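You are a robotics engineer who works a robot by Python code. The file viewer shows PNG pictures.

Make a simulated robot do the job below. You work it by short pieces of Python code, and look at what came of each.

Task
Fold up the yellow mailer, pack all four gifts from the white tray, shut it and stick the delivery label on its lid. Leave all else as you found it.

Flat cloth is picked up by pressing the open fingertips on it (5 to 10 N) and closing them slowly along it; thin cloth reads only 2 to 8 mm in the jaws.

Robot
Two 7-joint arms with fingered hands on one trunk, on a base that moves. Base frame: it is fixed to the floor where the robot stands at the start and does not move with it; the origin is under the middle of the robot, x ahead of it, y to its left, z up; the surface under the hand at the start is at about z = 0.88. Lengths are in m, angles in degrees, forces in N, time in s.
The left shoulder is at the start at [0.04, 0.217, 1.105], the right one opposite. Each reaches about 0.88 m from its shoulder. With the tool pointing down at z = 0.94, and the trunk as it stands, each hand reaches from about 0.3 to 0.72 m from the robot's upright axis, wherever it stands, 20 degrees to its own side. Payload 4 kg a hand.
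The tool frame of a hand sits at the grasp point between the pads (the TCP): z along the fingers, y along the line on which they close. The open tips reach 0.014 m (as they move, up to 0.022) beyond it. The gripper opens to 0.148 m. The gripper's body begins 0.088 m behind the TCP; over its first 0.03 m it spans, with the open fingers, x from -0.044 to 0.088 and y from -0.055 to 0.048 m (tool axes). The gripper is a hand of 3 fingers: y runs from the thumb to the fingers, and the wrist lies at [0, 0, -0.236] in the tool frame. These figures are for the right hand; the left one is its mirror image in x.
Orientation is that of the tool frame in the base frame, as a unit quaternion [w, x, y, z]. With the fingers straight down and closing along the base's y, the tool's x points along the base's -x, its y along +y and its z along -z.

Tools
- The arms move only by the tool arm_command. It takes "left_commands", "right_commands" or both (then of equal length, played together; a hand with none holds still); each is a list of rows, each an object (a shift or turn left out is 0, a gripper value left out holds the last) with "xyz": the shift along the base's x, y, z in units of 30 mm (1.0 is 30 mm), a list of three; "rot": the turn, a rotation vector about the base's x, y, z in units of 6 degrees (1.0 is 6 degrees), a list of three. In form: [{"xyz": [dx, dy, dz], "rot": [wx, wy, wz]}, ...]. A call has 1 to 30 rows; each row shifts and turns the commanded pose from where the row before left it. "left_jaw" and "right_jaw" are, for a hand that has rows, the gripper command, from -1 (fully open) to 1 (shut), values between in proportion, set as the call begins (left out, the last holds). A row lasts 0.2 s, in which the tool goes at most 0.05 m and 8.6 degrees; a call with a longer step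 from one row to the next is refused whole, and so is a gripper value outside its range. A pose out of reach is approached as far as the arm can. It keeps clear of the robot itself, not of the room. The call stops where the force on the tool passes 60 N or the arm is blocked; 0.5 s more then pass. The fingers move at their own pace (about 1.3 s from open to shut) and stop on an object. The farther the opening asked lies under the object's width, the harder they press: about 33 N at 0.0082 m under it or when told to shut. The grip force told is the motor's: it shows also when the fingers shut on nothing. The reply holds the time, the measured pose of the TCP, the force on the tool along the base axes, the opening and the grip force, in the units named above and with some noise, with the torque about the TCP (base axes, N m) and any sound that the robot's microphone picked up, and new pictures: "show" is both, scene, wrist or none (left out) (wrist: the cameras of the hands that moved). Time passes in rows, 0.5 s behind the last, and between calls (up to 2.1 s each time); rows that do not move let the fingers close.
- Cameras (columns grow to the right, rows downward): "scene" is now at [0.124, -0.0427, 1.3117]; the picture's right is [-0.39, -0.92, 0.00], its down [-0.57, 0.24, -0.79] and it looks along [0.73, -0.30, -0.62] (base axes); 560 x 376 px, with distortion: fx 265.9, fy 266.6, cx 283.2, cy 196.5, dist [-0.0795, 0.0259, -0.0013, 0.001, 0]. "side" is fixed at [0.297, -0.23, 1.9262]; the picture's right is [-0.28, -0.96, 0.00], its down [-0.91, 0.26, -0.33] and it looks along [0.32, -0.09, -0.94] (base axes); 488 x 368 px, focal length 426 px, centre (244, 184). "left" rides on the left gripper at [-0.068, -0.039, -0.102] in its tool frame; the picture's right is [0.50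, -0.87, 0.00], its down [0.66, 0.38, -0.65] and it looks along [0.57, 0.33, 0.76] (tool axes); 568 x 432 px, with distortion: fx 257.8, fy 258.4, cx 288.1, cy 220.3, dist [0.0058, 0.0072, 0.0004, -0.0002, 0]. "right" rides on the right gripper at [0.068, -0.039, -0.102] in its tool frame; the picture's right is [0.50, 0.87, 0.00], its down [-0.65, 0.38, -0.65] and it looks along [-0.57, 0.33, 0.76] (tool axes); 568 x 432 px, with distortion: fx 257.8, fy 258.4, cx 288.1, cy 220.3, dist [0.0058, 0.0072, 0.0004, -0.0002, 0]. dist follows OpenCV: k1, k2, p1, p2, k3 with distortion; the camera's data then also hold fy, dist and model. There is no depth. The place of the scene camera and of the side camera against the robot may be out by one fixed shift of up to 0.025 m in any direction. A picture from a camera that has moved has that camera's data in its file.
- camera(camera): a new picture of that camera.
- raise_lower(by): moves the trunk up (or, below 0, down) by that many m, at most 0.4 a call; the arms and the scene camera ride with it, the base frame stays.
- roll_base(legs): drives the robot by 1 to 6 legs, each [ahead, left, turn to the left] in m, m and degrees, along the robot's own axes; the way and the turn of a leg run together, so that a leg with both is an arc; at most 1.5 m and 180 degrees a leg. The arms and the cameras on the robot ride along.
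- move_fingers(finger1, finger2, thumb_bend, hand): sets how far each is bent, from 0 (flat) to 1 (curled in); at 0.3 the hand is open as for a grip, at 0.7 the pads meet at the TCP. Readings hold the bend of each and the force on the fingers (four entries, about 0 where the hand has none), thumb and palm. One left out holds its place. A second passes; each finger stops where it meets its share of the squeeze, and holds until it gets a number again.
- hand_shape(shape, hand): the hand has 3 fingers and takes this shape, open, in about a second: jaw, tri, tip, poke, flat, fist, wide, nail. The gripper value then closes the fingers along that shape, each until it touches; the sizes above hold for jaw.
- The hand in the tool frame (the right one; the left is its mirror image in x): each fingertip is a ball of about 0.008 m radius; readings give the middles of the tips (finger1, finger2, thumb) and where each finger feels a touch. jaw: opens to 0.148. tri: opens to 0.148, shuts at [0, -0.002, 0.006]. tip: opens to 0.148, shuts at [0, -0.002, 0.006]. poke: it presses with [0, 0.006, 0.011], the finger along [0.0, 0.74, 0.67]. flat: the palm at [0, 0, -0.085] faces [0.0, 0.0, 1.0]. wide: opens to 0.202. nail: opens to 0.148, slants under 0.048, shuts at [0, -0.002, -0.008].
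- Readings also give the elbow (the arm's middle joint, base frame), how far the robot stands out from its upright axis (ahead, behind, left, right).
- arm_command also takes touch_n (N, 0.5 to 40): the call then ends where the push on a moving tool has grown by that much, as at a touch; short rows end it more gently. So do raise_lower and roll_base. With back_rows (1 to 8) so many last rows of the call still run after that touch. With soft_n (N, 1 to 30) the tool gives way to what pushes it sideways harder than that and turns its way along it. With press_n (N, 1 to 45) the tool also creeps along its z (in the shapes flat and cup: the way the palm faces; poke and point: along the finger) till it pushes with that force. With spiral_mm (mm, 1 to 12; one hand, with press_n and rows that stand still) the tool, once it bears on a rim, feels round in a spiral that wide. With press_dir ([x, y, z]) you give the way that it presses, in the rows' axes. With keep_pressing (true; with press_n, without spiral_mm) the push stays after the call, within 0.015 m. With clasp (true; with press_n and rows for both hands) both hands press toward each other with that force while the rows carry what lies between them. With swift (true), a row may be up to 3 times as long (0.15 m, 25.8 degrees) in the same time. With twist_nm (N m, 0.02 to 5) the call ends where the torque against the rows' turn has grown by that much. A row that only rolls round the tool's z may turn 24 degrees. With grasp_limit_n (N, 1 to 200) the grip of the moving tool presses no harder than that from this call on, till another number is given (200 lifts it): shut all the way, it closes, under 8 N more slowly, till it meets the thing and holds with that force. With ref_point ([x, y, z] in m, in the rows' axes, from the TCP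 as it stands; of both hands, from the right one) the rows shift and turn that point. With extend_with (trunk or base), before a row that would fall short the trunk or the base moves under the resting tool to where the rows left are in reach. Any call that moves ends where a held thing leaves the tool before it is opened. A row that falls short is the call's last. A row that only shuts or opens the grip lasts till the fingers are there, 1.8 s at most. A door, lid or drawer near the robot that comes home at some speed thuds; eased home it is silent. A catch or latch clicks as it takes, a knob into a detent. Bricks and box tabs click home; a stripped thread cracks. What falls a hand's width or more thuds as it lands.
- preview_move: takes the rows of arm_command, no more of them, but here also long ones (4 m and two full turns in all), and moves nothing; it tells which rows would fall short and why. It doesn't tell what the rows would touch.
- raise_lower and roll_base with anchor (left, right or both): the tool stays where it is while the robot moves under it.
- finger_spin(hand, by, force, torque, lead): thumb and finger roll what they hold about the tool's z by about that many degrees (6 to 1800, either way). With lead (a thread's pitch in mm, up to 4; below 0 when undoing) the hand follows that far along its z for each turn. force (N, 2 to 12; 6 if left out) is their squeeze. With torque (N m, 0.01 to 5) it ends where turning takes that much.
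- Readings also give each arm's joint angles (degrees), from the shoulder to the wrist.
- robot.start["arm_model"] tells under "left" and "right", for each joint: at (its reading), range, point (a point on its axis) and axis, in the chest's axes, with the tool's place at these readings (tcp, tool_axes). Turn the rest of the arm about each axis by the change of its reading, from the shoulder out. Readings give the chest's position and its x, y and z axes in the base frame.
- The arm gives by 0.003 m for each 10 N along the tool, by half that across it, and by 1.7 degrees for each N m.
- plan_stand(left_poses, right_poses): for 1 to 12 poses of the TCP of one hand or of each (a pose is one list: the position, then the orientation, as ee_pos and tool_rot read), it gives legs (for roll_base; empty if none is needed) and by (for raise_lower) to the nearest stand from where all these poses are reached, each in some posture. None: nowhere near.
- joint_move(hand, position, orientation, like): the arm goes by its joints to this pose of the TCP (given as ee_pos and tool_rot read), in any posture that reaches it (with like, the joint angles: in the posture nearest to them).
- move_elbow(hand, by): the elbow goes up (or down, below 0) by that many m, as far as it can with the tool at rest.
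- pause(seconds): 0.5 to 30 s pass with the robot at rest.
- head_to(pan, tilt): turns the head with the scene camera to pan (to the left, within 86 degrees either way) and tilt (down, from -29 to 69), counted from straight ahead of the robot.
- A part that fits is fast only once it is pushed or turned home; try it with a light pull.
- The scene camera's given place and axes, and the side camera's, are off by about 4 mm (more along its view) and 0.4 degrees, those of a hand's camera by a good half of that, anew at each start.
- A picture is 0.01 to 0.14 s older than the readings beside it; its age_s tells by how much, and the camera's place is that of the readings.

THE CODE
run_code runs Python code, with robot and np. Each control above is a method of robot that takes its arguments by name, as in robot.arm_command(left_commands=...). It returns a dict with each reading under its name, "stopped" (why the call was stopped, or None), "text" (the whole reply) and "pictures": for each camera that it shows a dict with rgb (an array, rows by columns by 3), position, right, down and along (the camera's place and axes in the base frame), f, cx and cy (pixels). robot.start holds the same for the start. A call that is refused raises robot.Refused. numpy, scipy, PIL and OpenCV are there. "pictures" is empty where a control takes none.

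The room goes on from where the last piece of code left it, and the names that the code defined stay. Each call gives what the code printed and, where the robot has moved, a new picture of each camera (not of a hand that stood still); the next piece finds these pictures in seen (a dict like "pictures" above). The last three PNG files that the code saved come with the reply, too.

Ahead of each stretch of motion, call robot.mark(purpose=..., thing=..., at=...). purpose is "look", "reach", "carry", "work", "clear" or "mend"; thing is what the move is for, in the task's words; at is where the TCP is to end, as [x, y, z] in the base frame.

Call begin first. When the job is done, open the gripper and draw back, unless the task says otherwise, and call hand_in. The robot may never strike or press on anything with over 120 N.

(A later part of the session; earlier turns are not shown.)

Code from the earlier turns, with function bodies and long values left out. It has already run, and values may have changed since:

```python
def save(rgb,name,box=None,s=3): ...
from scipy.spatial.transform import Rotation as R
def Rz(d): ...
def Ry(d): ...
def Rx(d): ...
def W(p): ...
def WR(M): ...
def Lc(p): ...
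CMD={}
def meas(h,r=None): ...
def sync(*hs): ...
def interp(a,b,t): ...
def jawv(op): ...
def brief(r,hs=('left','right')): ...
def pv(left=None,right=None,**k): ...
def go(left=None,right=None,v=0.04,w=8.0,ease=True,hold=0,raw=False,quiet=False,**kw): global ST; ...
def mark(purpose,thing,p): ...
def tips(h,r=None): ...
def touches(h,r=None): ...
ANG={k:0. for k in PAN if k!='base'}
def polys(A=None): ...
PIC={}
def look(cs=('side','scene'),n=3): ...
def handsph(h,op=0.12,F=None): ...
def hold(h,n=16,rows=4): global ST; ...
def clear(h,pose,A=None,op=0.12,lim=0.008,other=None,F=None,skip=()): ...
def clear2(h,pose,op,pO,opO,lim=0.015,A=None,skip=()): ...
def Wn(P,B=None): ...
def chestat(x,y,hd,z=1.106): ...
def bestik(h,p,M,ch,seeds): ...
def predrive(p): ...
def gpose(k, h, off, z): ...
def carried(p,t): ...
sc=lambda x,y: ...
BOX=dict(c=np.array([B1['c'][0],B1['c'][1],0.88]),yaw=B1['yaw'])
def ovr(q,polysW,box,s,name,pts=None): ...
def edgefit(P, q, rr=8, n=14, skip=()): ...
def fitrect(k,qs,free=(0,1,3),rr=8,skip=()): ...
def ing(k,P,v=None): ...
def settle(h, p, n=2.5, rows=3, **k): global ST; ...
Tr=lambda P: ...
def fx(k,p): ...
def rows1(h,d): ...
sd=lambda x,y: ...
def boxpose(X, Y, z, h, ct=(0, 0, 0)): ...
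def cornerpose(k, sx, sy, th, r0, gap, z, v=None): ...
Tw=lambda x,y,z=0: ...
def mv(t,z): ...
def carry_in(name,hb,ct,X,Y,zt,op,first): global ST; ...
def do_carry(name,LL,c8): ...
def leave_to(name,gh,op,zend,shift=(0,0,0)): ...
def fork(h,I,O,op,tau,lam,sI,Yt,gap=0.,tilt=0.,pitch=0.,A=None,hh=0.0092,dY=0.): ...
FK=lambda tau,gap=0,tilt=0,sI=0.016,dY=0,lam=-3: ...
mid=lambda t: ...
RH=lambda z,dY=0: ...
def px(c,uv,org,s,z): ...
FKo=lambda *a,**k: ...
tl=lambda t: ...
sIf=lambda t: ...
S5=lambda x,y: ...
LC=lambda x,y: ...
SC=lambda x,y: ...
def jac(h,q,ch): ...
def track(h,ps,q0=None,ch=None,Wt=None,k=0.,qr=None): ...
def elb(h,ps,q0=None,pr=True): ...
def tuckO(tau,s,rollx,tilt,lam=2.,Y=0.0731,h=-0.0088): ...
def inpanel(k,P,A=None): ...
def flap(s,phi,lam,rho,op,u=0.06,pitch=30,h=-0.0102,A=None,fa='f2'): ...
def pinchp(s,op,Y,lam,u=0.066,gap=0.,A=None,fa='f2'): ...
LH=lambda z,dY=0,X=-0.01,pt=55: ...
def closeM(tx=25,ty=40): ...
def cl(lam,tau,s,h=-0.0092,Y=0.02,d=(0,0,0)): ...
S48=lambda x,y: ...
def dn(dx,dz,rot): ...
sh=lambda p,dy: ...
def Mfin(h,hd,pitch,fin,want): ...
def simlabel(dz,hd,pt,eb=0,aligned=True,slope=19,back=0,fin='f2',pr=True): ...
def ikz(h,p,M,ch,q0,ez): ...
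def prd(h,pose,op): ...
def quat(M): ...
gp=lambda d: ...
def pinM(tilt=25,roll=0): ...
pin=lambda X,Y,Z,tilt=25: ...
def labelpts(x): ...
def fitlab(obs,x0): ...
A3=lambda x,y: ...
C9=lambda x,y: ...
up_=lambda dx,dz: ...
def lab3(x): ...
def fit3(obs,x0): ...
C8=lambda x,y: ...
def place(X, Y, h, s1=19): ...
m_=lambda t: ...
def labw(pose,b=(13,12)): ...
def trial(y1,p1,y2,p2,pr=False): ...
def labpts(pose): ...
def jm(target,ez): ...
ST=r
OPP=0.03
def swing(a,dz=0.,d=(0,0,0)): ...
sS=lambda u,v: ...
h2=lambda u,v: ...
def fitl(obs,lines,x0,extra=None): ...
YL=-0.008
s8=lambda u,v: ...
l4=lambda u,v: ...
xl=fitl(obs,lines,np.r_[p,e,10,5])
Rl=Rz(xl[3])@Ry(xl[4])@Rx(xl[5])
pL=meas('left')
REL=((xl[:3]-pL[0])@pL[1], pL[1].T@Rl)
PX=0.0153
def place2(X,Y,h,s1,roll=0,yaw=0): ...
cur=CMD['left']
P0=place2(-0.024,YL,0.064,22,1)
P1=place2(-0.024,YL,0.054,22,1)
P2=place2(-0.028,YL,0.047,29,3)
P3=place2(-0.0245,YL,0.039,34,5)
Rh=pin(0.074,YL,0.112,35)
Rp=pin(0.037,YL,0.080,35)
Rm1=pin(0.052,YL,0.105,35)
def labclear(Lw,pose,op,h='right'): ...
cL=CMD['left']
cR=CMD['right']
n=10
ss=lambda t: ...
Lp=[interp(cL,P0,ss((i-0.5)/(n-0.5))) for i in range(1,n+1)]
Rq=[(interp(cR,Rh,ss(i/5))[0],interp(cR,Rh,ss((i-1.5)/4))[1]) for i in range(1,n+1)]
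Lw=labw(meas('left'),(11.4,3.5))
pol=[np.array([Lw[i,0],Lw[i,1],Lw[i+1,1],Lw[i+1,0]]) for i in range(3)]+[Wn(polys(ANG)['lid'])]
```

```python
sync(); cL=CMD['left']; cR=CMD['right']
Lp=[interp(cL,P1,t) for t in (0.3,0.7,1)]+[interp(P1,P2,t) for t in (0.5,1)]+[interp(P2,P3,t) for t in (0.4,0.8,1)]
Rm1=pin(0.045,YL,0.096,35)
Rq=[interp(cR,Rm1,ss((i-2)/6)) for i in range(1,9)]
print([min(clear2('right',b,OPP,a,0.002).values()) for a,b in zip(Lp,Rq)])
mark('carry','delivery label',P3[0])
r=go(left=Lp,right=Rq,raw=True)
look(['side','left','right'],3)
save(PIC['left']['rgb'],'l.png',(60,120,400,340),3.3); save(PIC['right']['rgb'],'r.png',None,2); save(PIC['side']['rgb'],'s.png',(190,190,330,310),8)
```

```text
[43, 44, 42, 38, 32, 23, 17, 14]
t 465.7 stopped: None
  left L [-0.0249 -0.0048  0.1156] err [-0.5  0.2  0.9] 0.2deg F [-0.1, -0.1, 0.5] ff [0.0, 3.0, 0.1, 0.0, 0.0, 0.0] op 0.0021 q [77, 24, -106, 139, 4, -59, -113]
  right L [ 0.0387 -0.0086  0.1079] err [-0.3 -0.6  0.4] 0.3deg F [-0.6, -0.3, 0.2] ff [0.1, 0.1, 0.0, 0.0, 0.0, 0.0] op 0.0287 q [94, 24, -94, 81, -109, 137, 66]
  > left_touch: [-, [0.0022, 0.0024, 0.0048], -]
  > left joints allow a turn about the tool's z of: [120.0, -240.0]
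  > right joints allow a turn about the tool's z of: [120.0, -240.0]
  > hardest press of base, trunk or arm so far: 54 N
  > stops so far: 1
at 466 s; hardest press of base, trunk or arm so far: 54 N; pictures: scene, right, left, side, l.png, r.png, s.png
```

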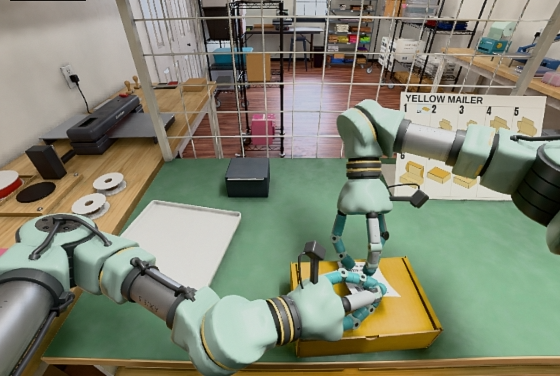

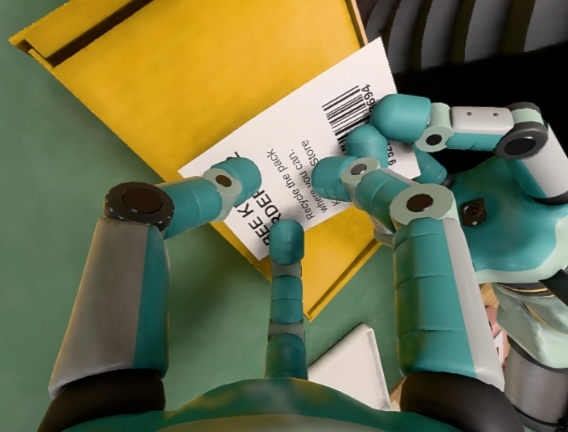

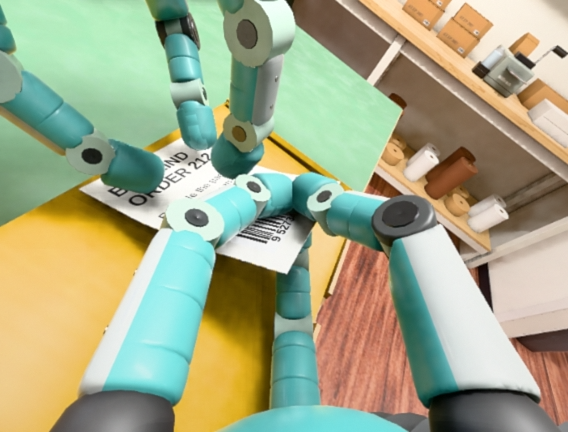

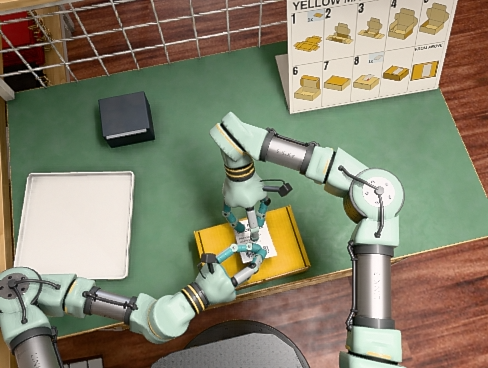

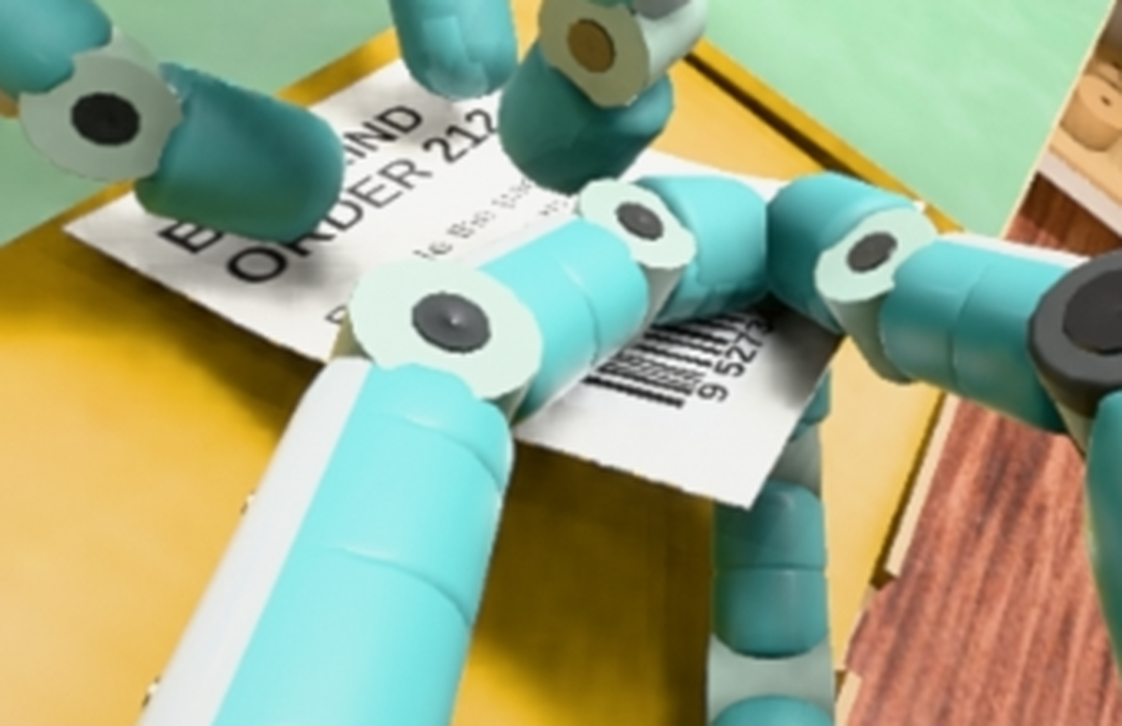

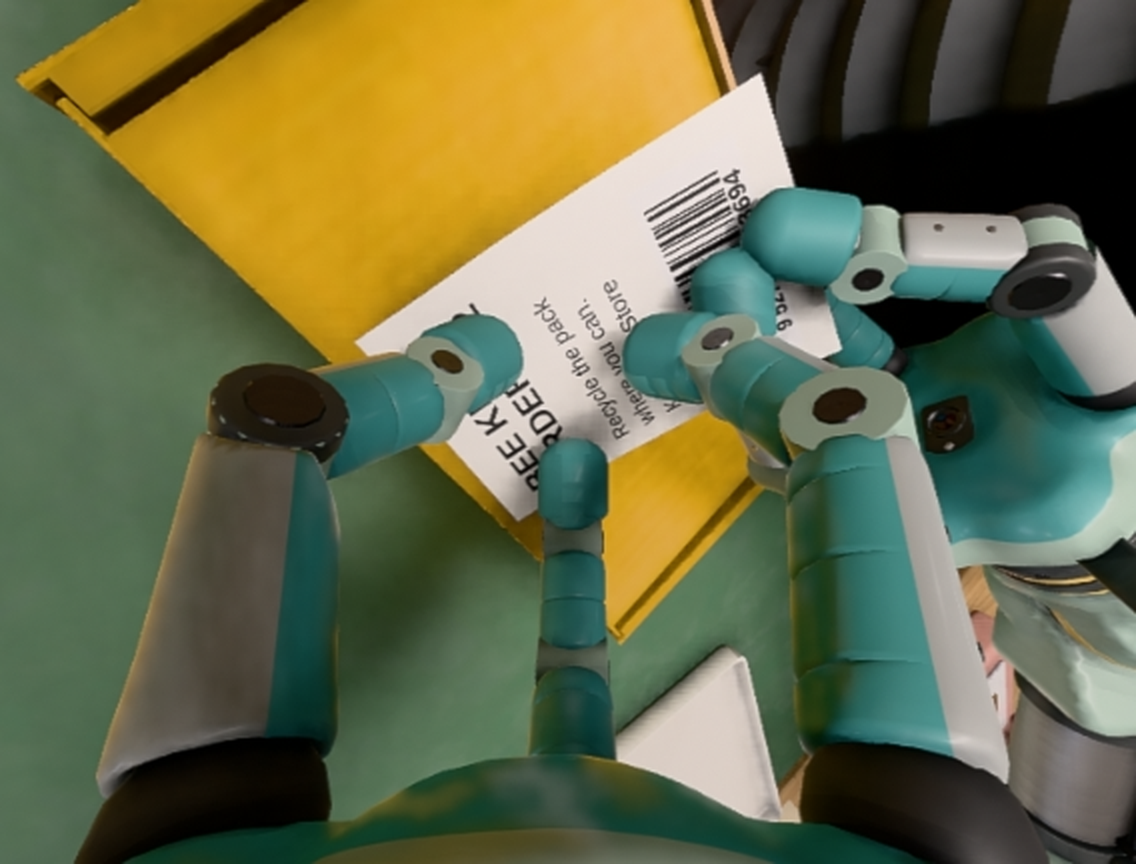

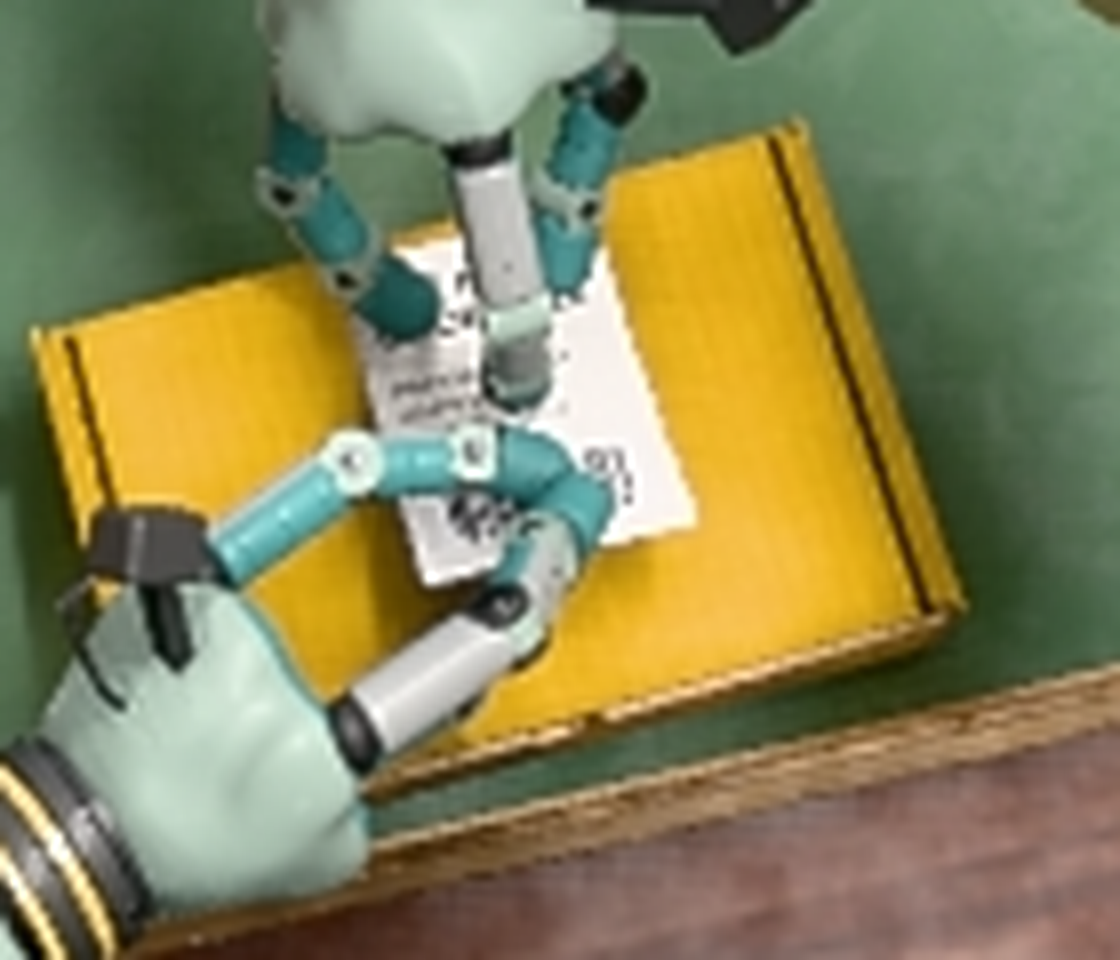

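```python
Rp=pin(0.040,YL,0.081,35); cR=CMD['right']
mark('work','delivery label',Rp[0])
r=go(right=[interp(cR,Rp,t) for t in (0.3,0.6,0.85,1)],raw=True,touch_n=5,quiet=True)
hold('right',16,5)
brief(ST); print(touches('right'),touches('left'),Lc(tips('right')).round(4))
look(['side','left','right'],3)
save(PIC['left']['rgb'],'l.png',(40,100,380,320),3.3); save(PIC['right']['rgb'],'r.png',None,2); save(PIC['side']['rgb'],'s.png',(190,190,330,310),8)
```

```text
t 468.5 stopped: None
  right L [ 0.0348 -0.0095  0.0891] err [0. 0. 0.] 0.0deg F [-1.0, -2.8, 17.9] ff [0.0, 2.9, 0.1, 0.0, 15.0, 0.0] op 0.0294 q [92, 25, -94, 82, -109, 135, 68]
  > left_mean force: [0.68, 0.78, -0.76]
  > left_touch: [-, [0.0031, 0.0026, 0.0052], -]
  > right_mean force: [0.24, -1.94, 12.62]
  > right_still pressing with: 16
  > right_touch: [-, [-0.0202, 0.0059, 0.0147], [-0.0049, -0.0209, 0.0144]]
  > right joints allow a turn about the tool's z of: [120.0, -240.0]
  > hardest press of base, trunk or arm so far: 54 N
  > stops so far: 1
t 468.5 stopped: None
  left L [-0.0252 -0.0044  0.1155] err [-0.8  0.6  0.8] 0.2deg F [2.1, 0.0, -1.0] ff [0.0, 3.5, 0.0, 0.0, 0.0, 0.0] op 0.0024 q [77, 24, -106, 138, 4, -58, -113]
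  right L [ 0.0348 -0.0095  0.0891] err [0.  0.  6.1] 0.0deg F [-1.0, -2.8, 17.9] ff [0.0, 2.9, 0.1, 0.0, 15.0, 0.0] op 0.0294 q [92, 25, -94, 82, -109, 135, 68]
  > left_mean force: [0.68, 0.78, -0.76]
  > left_touch: [-, [0.0031, 0.0026, 0.0052], -]
  > right_mean force: [0.24, -1.94, 12.62]
  > right_still pressing with: 16
  > right_touch: [-, [-0.0202, 0.0059, 0.0147], [-0.0049, -0.0209, 0.0144]]
  > right joints allow a turn about the tool's z of: [120.0, -240.0]
  > hardest press of base, trunk or arm so far: 54 N
  > stops so far: 1
[(1, [0.0384, 0.0057, 0.0688], [-0.0018, -0.0055, 0.0098]), (2, [0.0386, -0.0252, 0.0689], [-0.0051, -0.0006, 0.0102])] [(1, [-0.0247, -0.0087, 0.1106], [-0.0061, -0.0034, 0.0])] [[ 0.013  -0.0099  0.0973]
 [ 0.0405  0.0095  0.0793]
 [ 0.0405 -0.0272  0.0799]]
at 469 s; hardest press of base, trunk or arm so far: 54 N; pictures: scene, right, side, l.png, r.png, s.png
```

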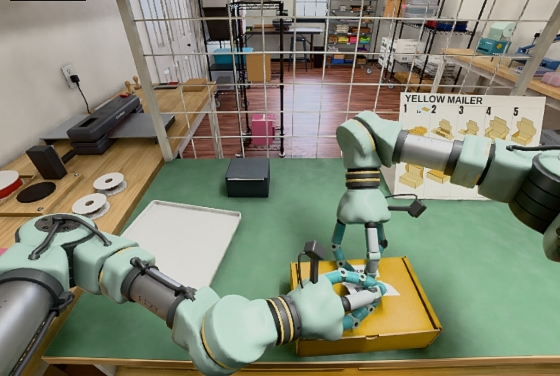

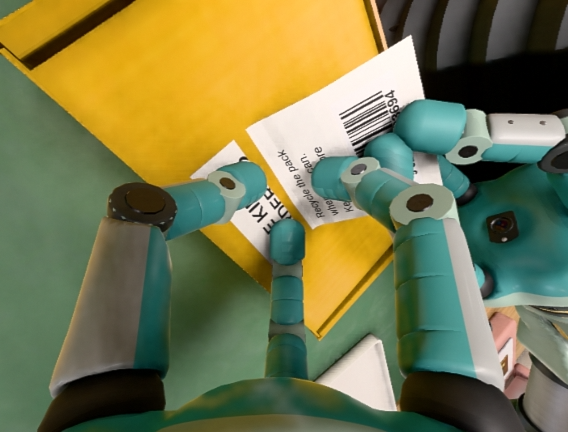

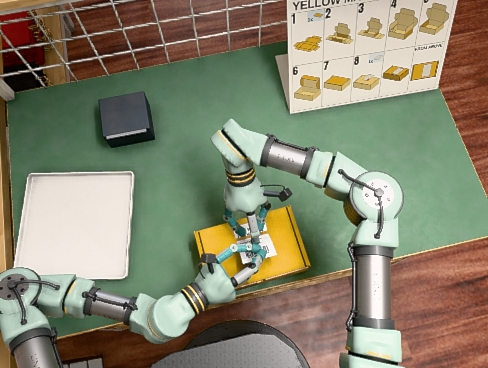

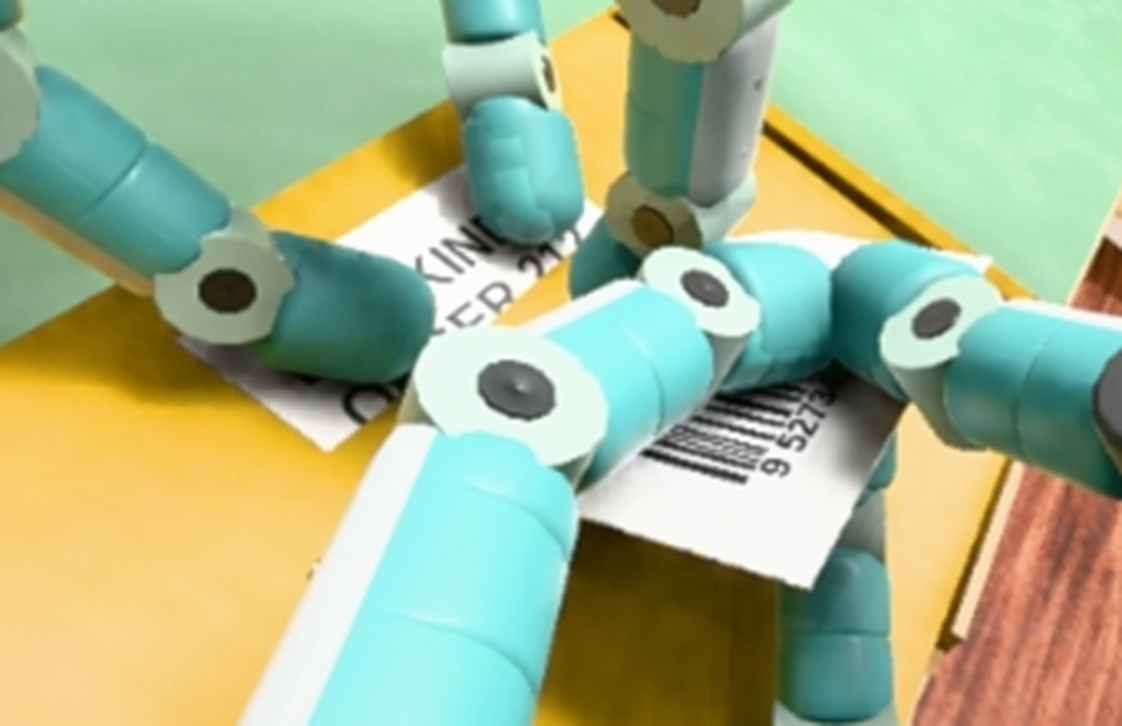

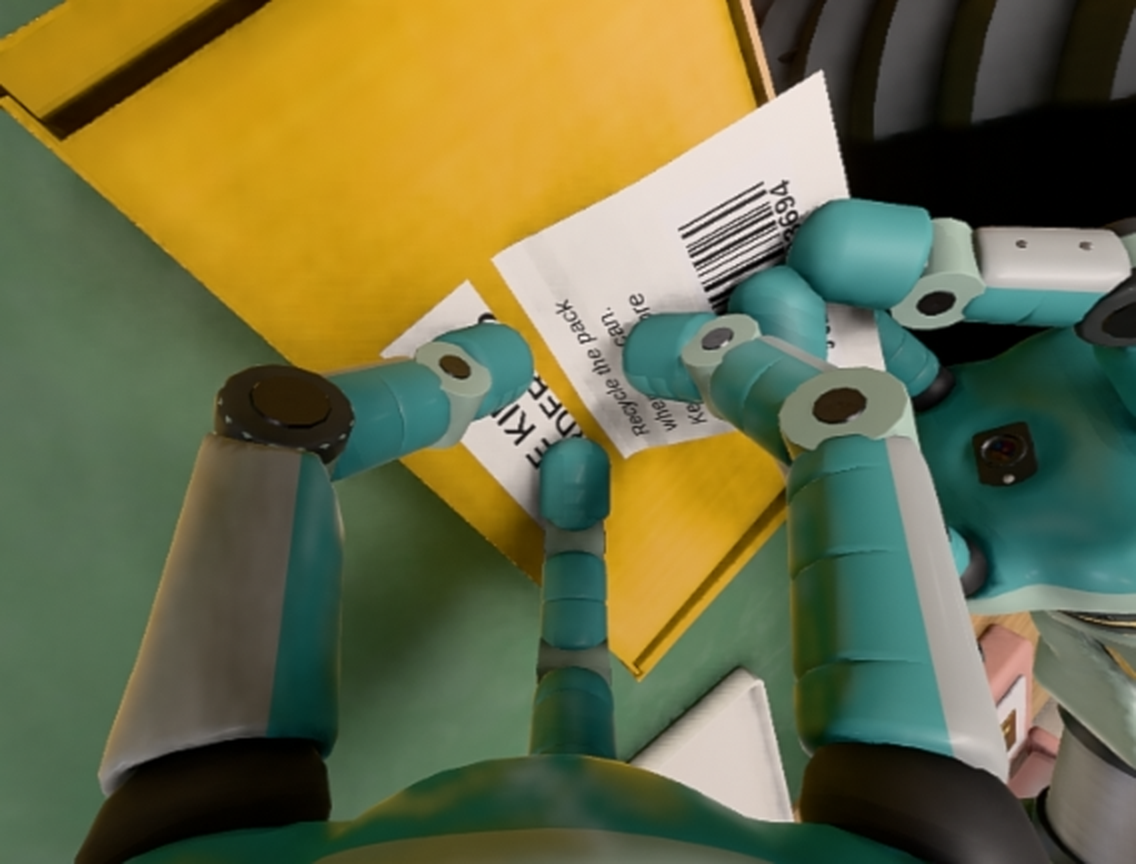

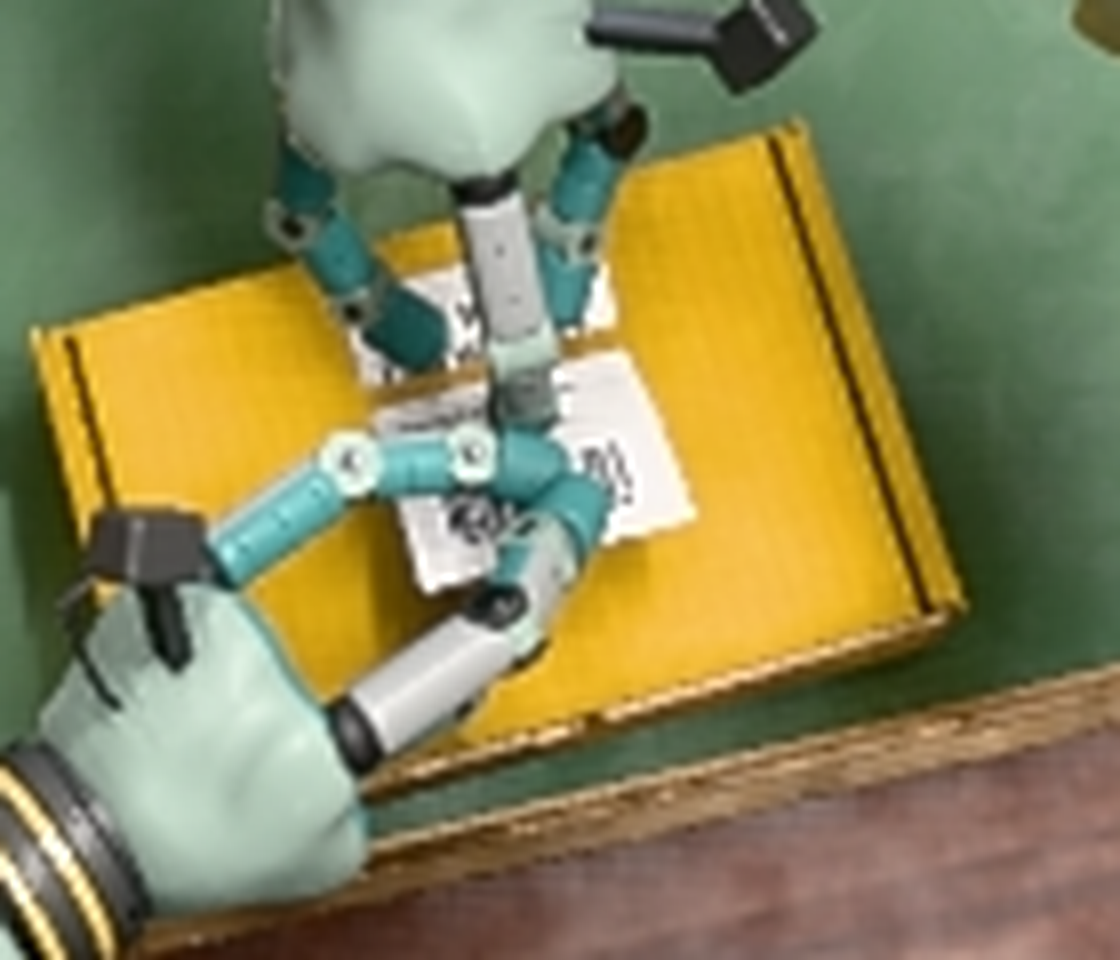

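```python
sync('left'); mark('clear','delivery label',CMD['left'][0])
r=go(left=[CMD['left']]*3,raw=True,left_jaw=jawv(0.013))
print(touches('left'),Lc(tips('left')).round(4),ST['left_fingertips'])
look(['left','right'],3)
save(PIC['left']['rgb'],'l.png',(40,100,380,320),3.3); save(PIC['right']['rgb'],'r.png',(180,0,568,300),2.9)
```

```text
t 470.1 stopped: None
  left L [-0.0258 -0.0058  0.1164] err [-0.7 -1.4  0.9] 0.2deg F [-1.2, 0.9, -0.1] ff [0.0, 0.5, 0.1, 0.0, 0.0, 0.0] op 0.0129 q [77, 25, -106, 138, 4, -58, -113]
  right L [ 0.0326 -0.007   0.0918] err [-2.2  2.6  8.8] 0.3deg F [-0.7, 2.3, 17.5] ff [0.1, 3.5, 0.0, 0.1, 13.1, 0.0] op 0.0282 q [92, 24, -94, 82, -109, 136, 68]
  > left_mean force: [-0.06, 1.09, -0.43]
  > left_touch: [[-0.022, 0.0091, 0.0068], [0.0072, 0.004, 0.0058], -]
  > right_mean force: [-1.12, 0.34, 16.75]
  > right_still pressing with: 16
  > right_touch: [[0.0364, 0.0249, -0.0028], [-0.0224, 0.0066, 0.0147], [-0.0049, -0.0238, 0.0148]]
  > left joints allow a turn about the tool's z of: [120.0, -240.0]
  > hardest press of base, trunk or arm so far: 54 N
  > stops so far: 1
[(0, [-0.0013, -0.0047, 0.1198], [-0.0106, 0.0017, 0.0006]), (1, [-0.0278, -0.0109, 0.108], [-0.0066, -0.0032, 0.0001])] [[-0.011  -0.0067  0.1154]
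 [-0.0317 -0.0108  0.1018]
 [-0.0312 -0.0166  0.127 ]] [[-0.0114, 0.0074, 0.0062], [0.0138, 0.0072, 0.0057], [0.0005, -0.015, 0.0058]]
at 470 s; hardest press of base, trunk or arm so far: 54 N; pictures: scene, left, side, l.png, r.png
```

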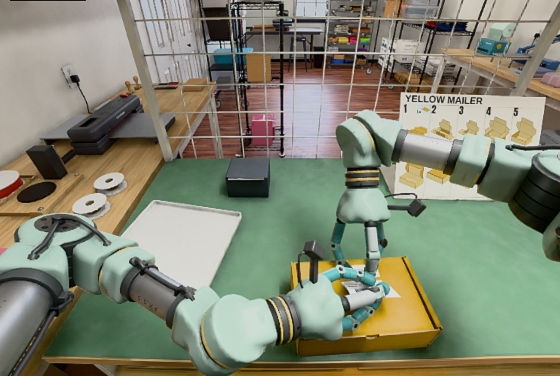

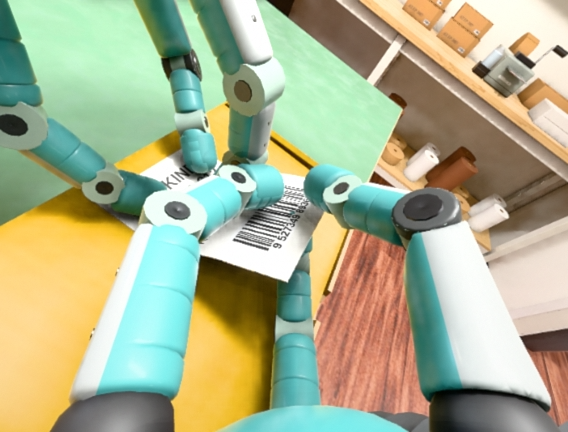

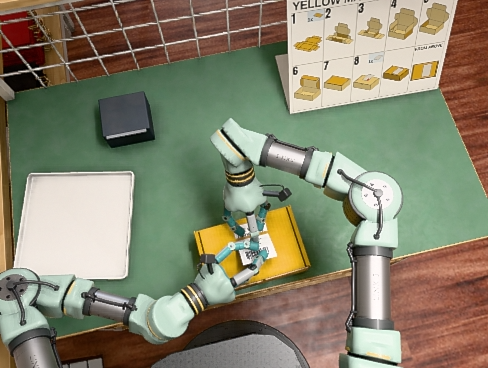

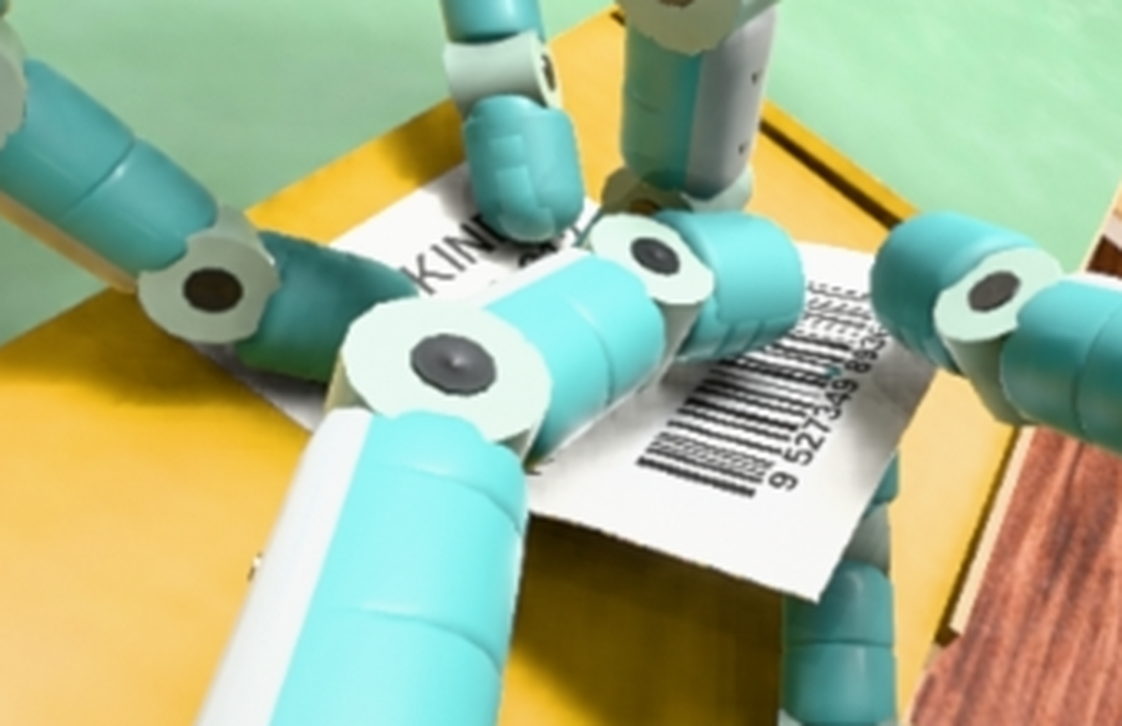

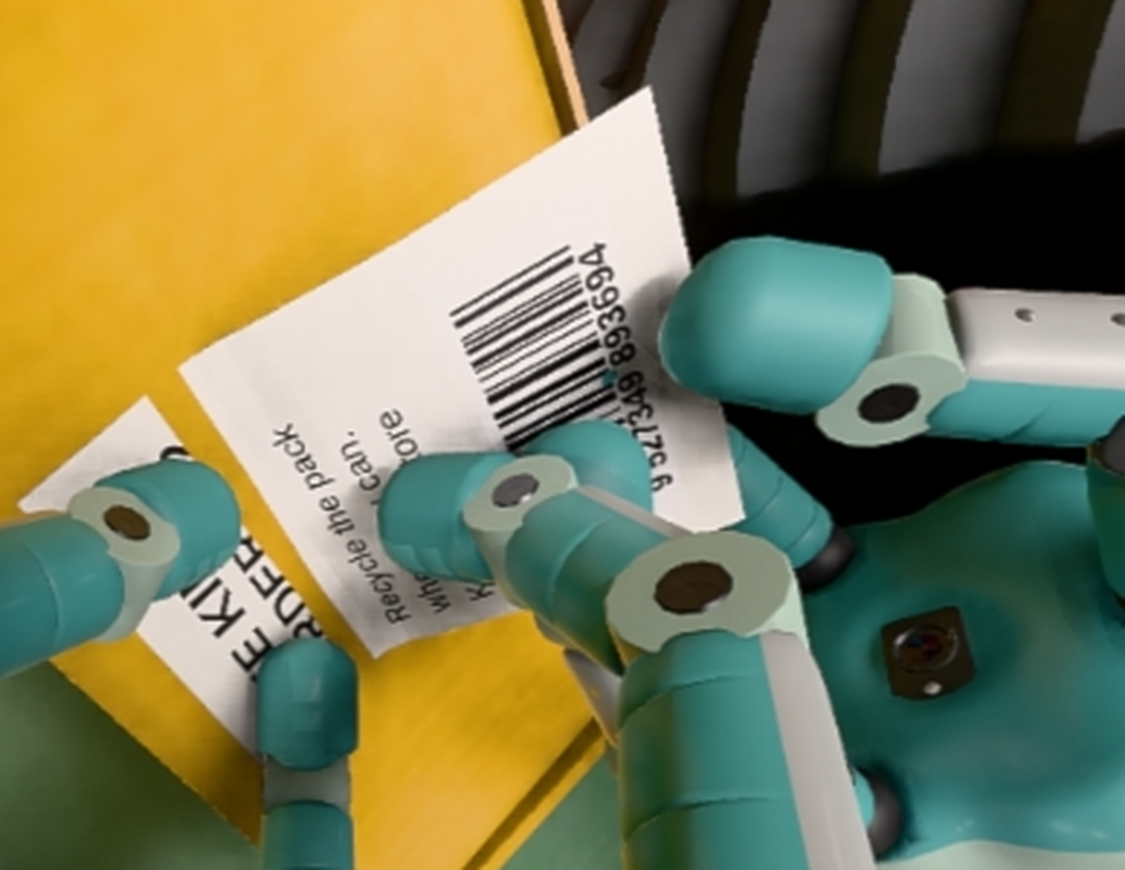

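```python
sync('left'); cL=CMD['left']; dpull=WR(np.eye(3))@np.array([-0.82,0,0.57]); e1=(cL[0]+dpull*0.013,cL[1])
mark('clear','delivery label',e1[0])
r=go(left=[interp(cL,e1,t) for t in np.linspace(0,1,7)[1:]],raw=True,touch_n=9)
print(touches('left'),Lc(tips('left')).round(4))
look(['left','right','side'],3)
save(PIC['left']['rgb'],'l.png',(40,100,380,320),3.3); save(PIC['right']['rgb'],'r.png',(180,0,568,300),2.9); save(PIC['side']['rgb'],'s.png',(190,190,330,310),8)
```

```text
t 472.6 stopped: None
  left L [-0.0354 -0.0039  0.1235] err [ 1.2  1.9 -0.3] 0.2deg F [0.5, -0.7, 0.8] ff [0.0, 0.1, 0.0, 0.0, 0.0, 0.1] op 0.0129 q [78, 24, -106, 141, 6, -62, -112]
  right L [ 0.0328 -0.0075  0.0914] err [-2.   2.1  8.4] 0.4deg F [-0.9, 1.1, 16.1] ff [0.0, 5.1, 0.0, 0.0, 10.6, 0.0] op 0.0306 q [92, 25, -94, 82, -109, 135, 68]
  > right_still pressing with: 16
  > right_touch: [-, [-0.021, 0.0072, 0.0149], [-0.0056, -0.0237, 0.0138]]
  > left joints allow a turn about the tool's z of: [120.0, -230.0]
  > hardest press of base, trunk or arm so far: 54 N
  > stops so far: 1
[] [[-0.0192 -0.0048  0.1232]
 [-0.0393 -0.0087  0.1093]
 [-0.0407 -0.0148  0.134 ]]
at 473 s; hardest press of base, trunk or arm so far: 54 N; pictures: scene, left, side, l.png, r.png, s.png
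```

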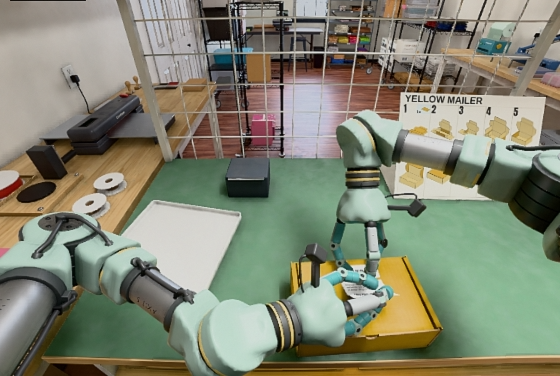

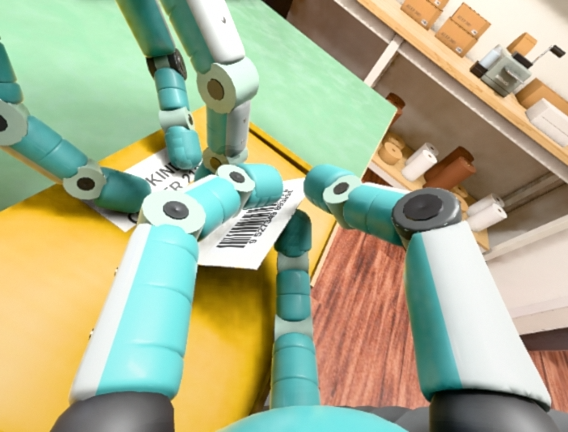

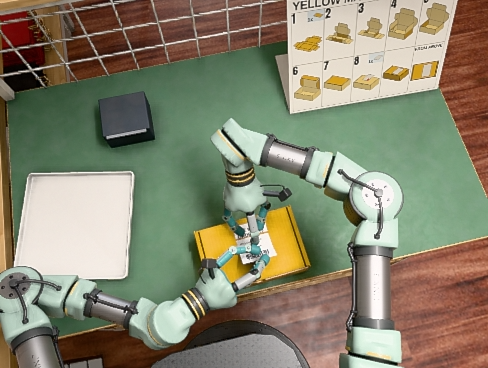

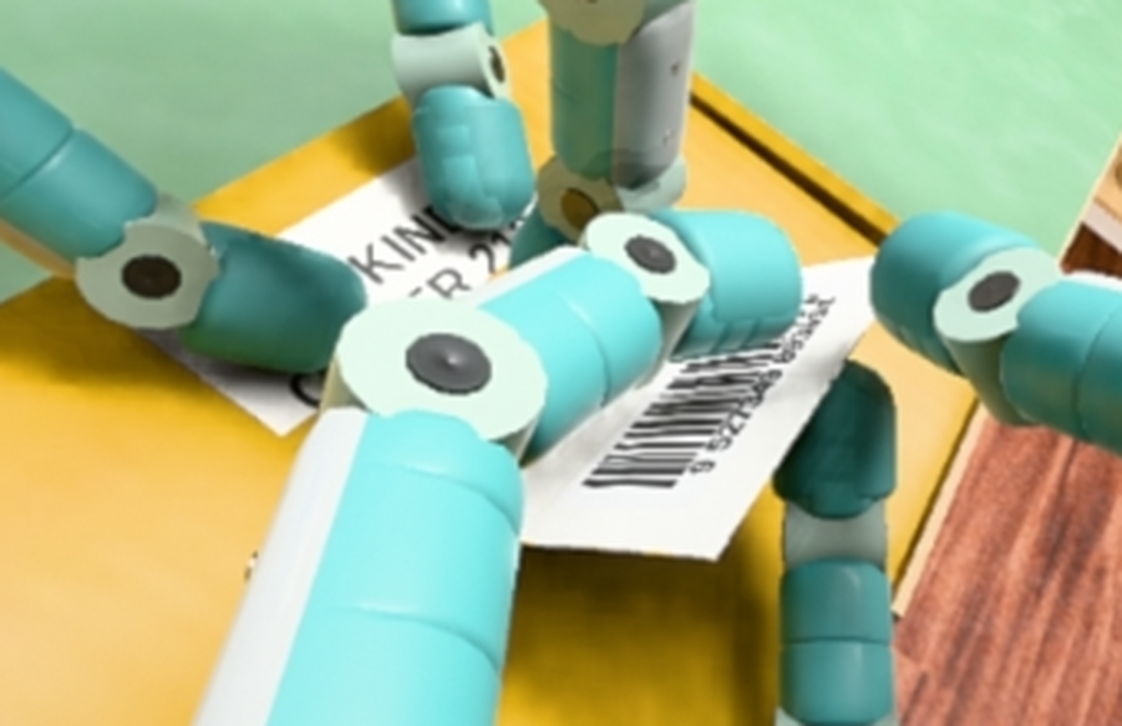

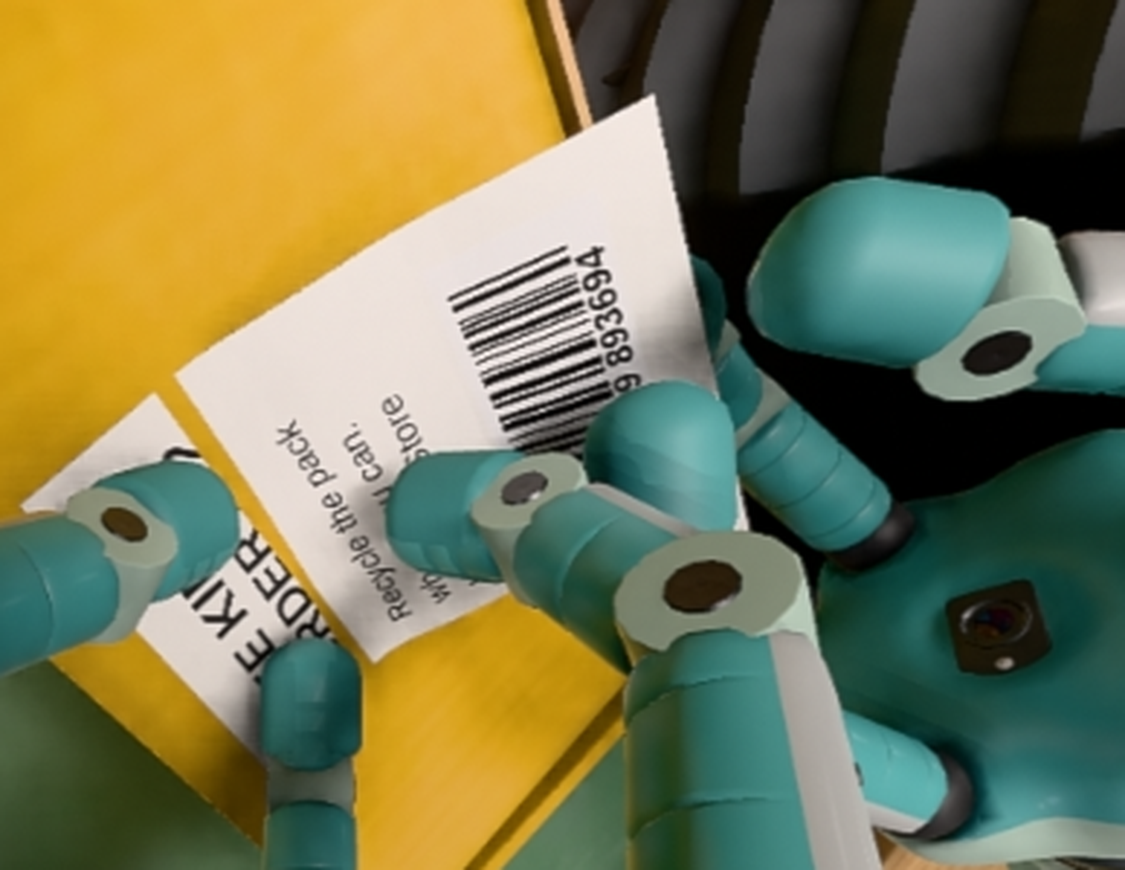

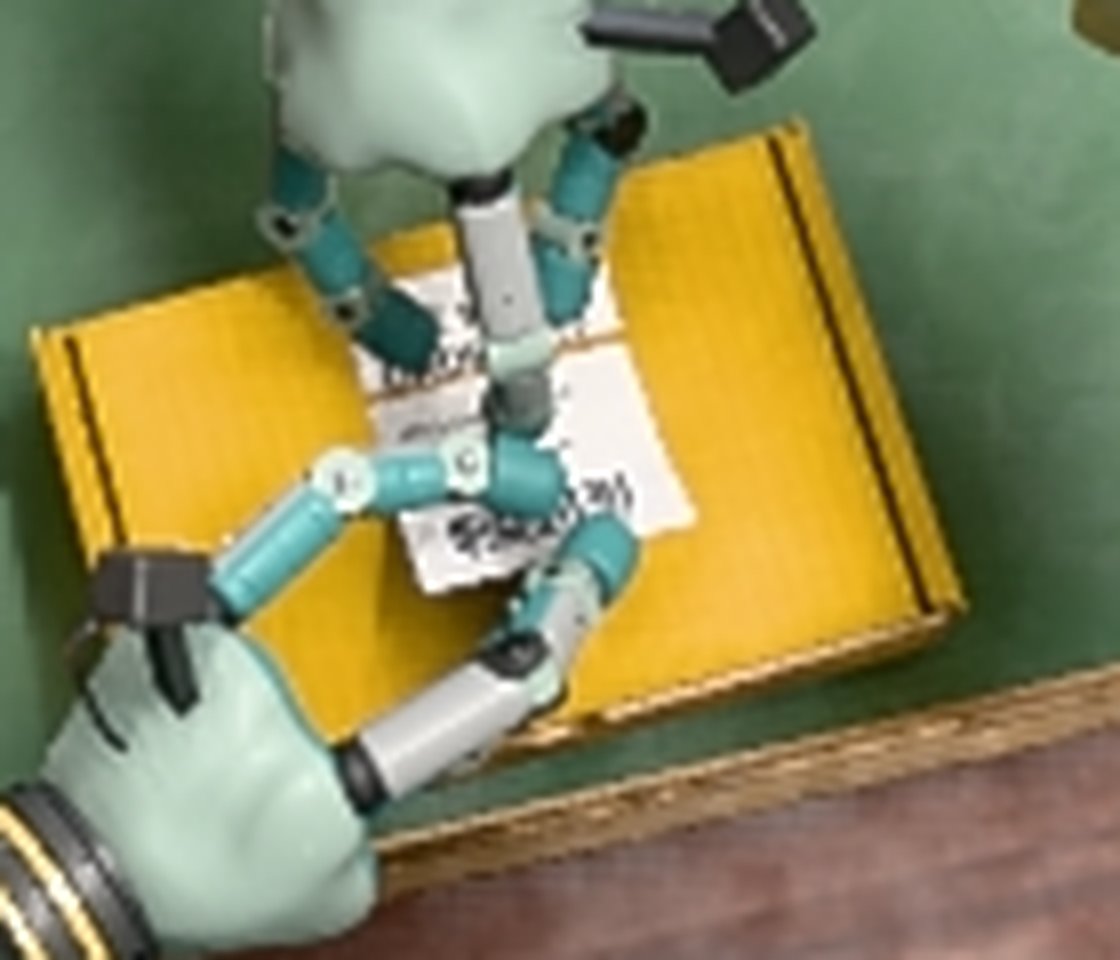

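```python
sync('left'); cL=CMD['left']
def off(p,d,yaw=0): return (p[0]+Rz(BOX['yaw'])@np.array(d),Rz(yaw)@p[1])
K=[cL,off(cL,(-0.016,0.0,0.009),-5),off(cL,(-0.026,0.025,0.028),-12),off(cL,(-0.005,0.10,0.065),-18),off(cL,(0.06,0.21,0.09),-18)]
def chain(K,ns): return [interp(a,b,t) for a,b,n in zip(K,K[1:],ns) for t in np.linspace(0,1,n+1)[1:]]
Lp=chain(K,(3,2,3,4)); Q,E=elb('left',Lp); print(Q[:,3].round(),Q[:,5].round(),E[:,2].round(2))
print([min(clear2('left',p,0.05,meas('right'),OPP,0.05).items(),key=lambda kv:kv[1]) for p in Lp])
print(K[-1][0],pv(left=Lp) if False else '')
```

```text
left elbow min z 1.092 end [0.343 0.382 1.199] wrist min z 1.057 q end [103, 64, -111, 124, -14, 28, -131] limit margin 1 j 4 min|q6| 1
[140. 141. 141. 142. 142. 142. 141. 139. 136. 133. 129. 124.] [-59. -57. -55. -47. -39. -29. -18.  -8.   2.  11.  20.  28.] [1.09 1.1  1.1  1.12 1.14 1.15 1.17 1.18 1.19 1.19 1.2  1.2 ]
[('f1T-other f1m', 7), ('f1T-other f1m', 12), ('f1T-other f1m', 17), ('f1T-other f1m', 27), ('f1T-other f1m', 37), ('f1T-other f1m', 50), ('f1T-other f1m', 70), ('f1T-other f1p', 93), ('f1T-other palm', 113), ('f1T-other palm', 128), ('f1T-other palm', 147), ('f1T-other palm', 169)]
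[ 0.5036 -0.0769  1.0935] 
at 473 s; hardest press of base, trunk or arm so far: 54 N; pictures: none, as the robot has not moved
```

```python
for K in ([cL,off(cL,(-0.016,0.0,0.009),-5),off(cL,(-0.022,0.025,0.026),-10),off(cL,(0.01,0.08,0.05),-6),off(cL,(0.075,0.17,0.07),2)],
          [cL,off(cL,(-0.016,0.0,0.009),-5),off(cL,(-0.022,0.025,0.026),-10),off(cL,(0.015,0.085,0.045),-4),off(cL,(0.10,0.19,0.06),8)]):
    Lp=chain(K,(3,2,3,4)); Q,E=elb('left',Lp); print(Q[:,3].round(),Q[:,5].round(),E[:,2].round(2))
    print([min(clear2('left',p,0.05,meas('right'),OPP,0.05).values()) for p in Lp])
pv(left=Lp,raw=True)
Rmid=pin(0.002,YL,0.080,35); Rnear=pin(-0.037,YL,0.080,35)
elb('right',chain([meas('right'),Rmid,Rnear],(5,5))); print(clear('right',Rnear,None,OPP,0.015))
```

```text
left elbow min z 1.092 end [0.371 0.362 1.186] wrist min z 1.057 q end [97, 59, -110, 139, 1, -18, -121] limit margin 0 j 4 min|q6| 18
[140. 141. 141. 142. 143. 143. 144. 144. 143. 142. 141. 139.] [-59. -57. -55. -49. -42. -40. -38. -35. -31. -26. -22. -18.] [1.09 1.1  1.1  1.12 1.13 1.14 1.15 1.16 1.17 1.17 1.18 1.19]
[7, 12, 17, 25, 34, 42, 56, 73, 90, 100, 115, 131]
left elbow min z 1.092 end [0.363 0.368 1.176] wrist min z 1.057 q end [95, 61, -109, 138, 0, -22, -119] limit margin 0 j 4 min|q6| 22
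[140. 141. 141. 142. 143. 144. 144. 145. 144. 142. 140. 138.] [-59. -57. -55. -49. -42. -41. -39. -37. -33. -29. -26. -22.] [1.09 1.1  1.1  1.12 1.13 1.14 1.15 1.15 1.16 1.17 1.17 1.18]
[7, 12, 17, 25, 34, 42, 49, 78, 91, 106, 119, 136]
preview 12 rows: every row is in reach
left fingertips at the last pose, as now bent (base frame): [[0.559, -0.097, 1.063], [0.54, -0.104, 1.049], [0.54, -0.11, 1.073]]
right elbow min z 1.152 end [ 0.435 -0.537  1.152] wrist min z 1.164 q end [86, 31, -86, 102, -107, 132, 85] limit margin 28 j 6 min|q6| 132
{'f2d-lid': 4, 'f2T-lid': 3, 'thd-lid': 4, 'thT-lid': 3}
at 473 s; hardest press of base, trunk or arm so far: 54 N; pictures: scene, side
```

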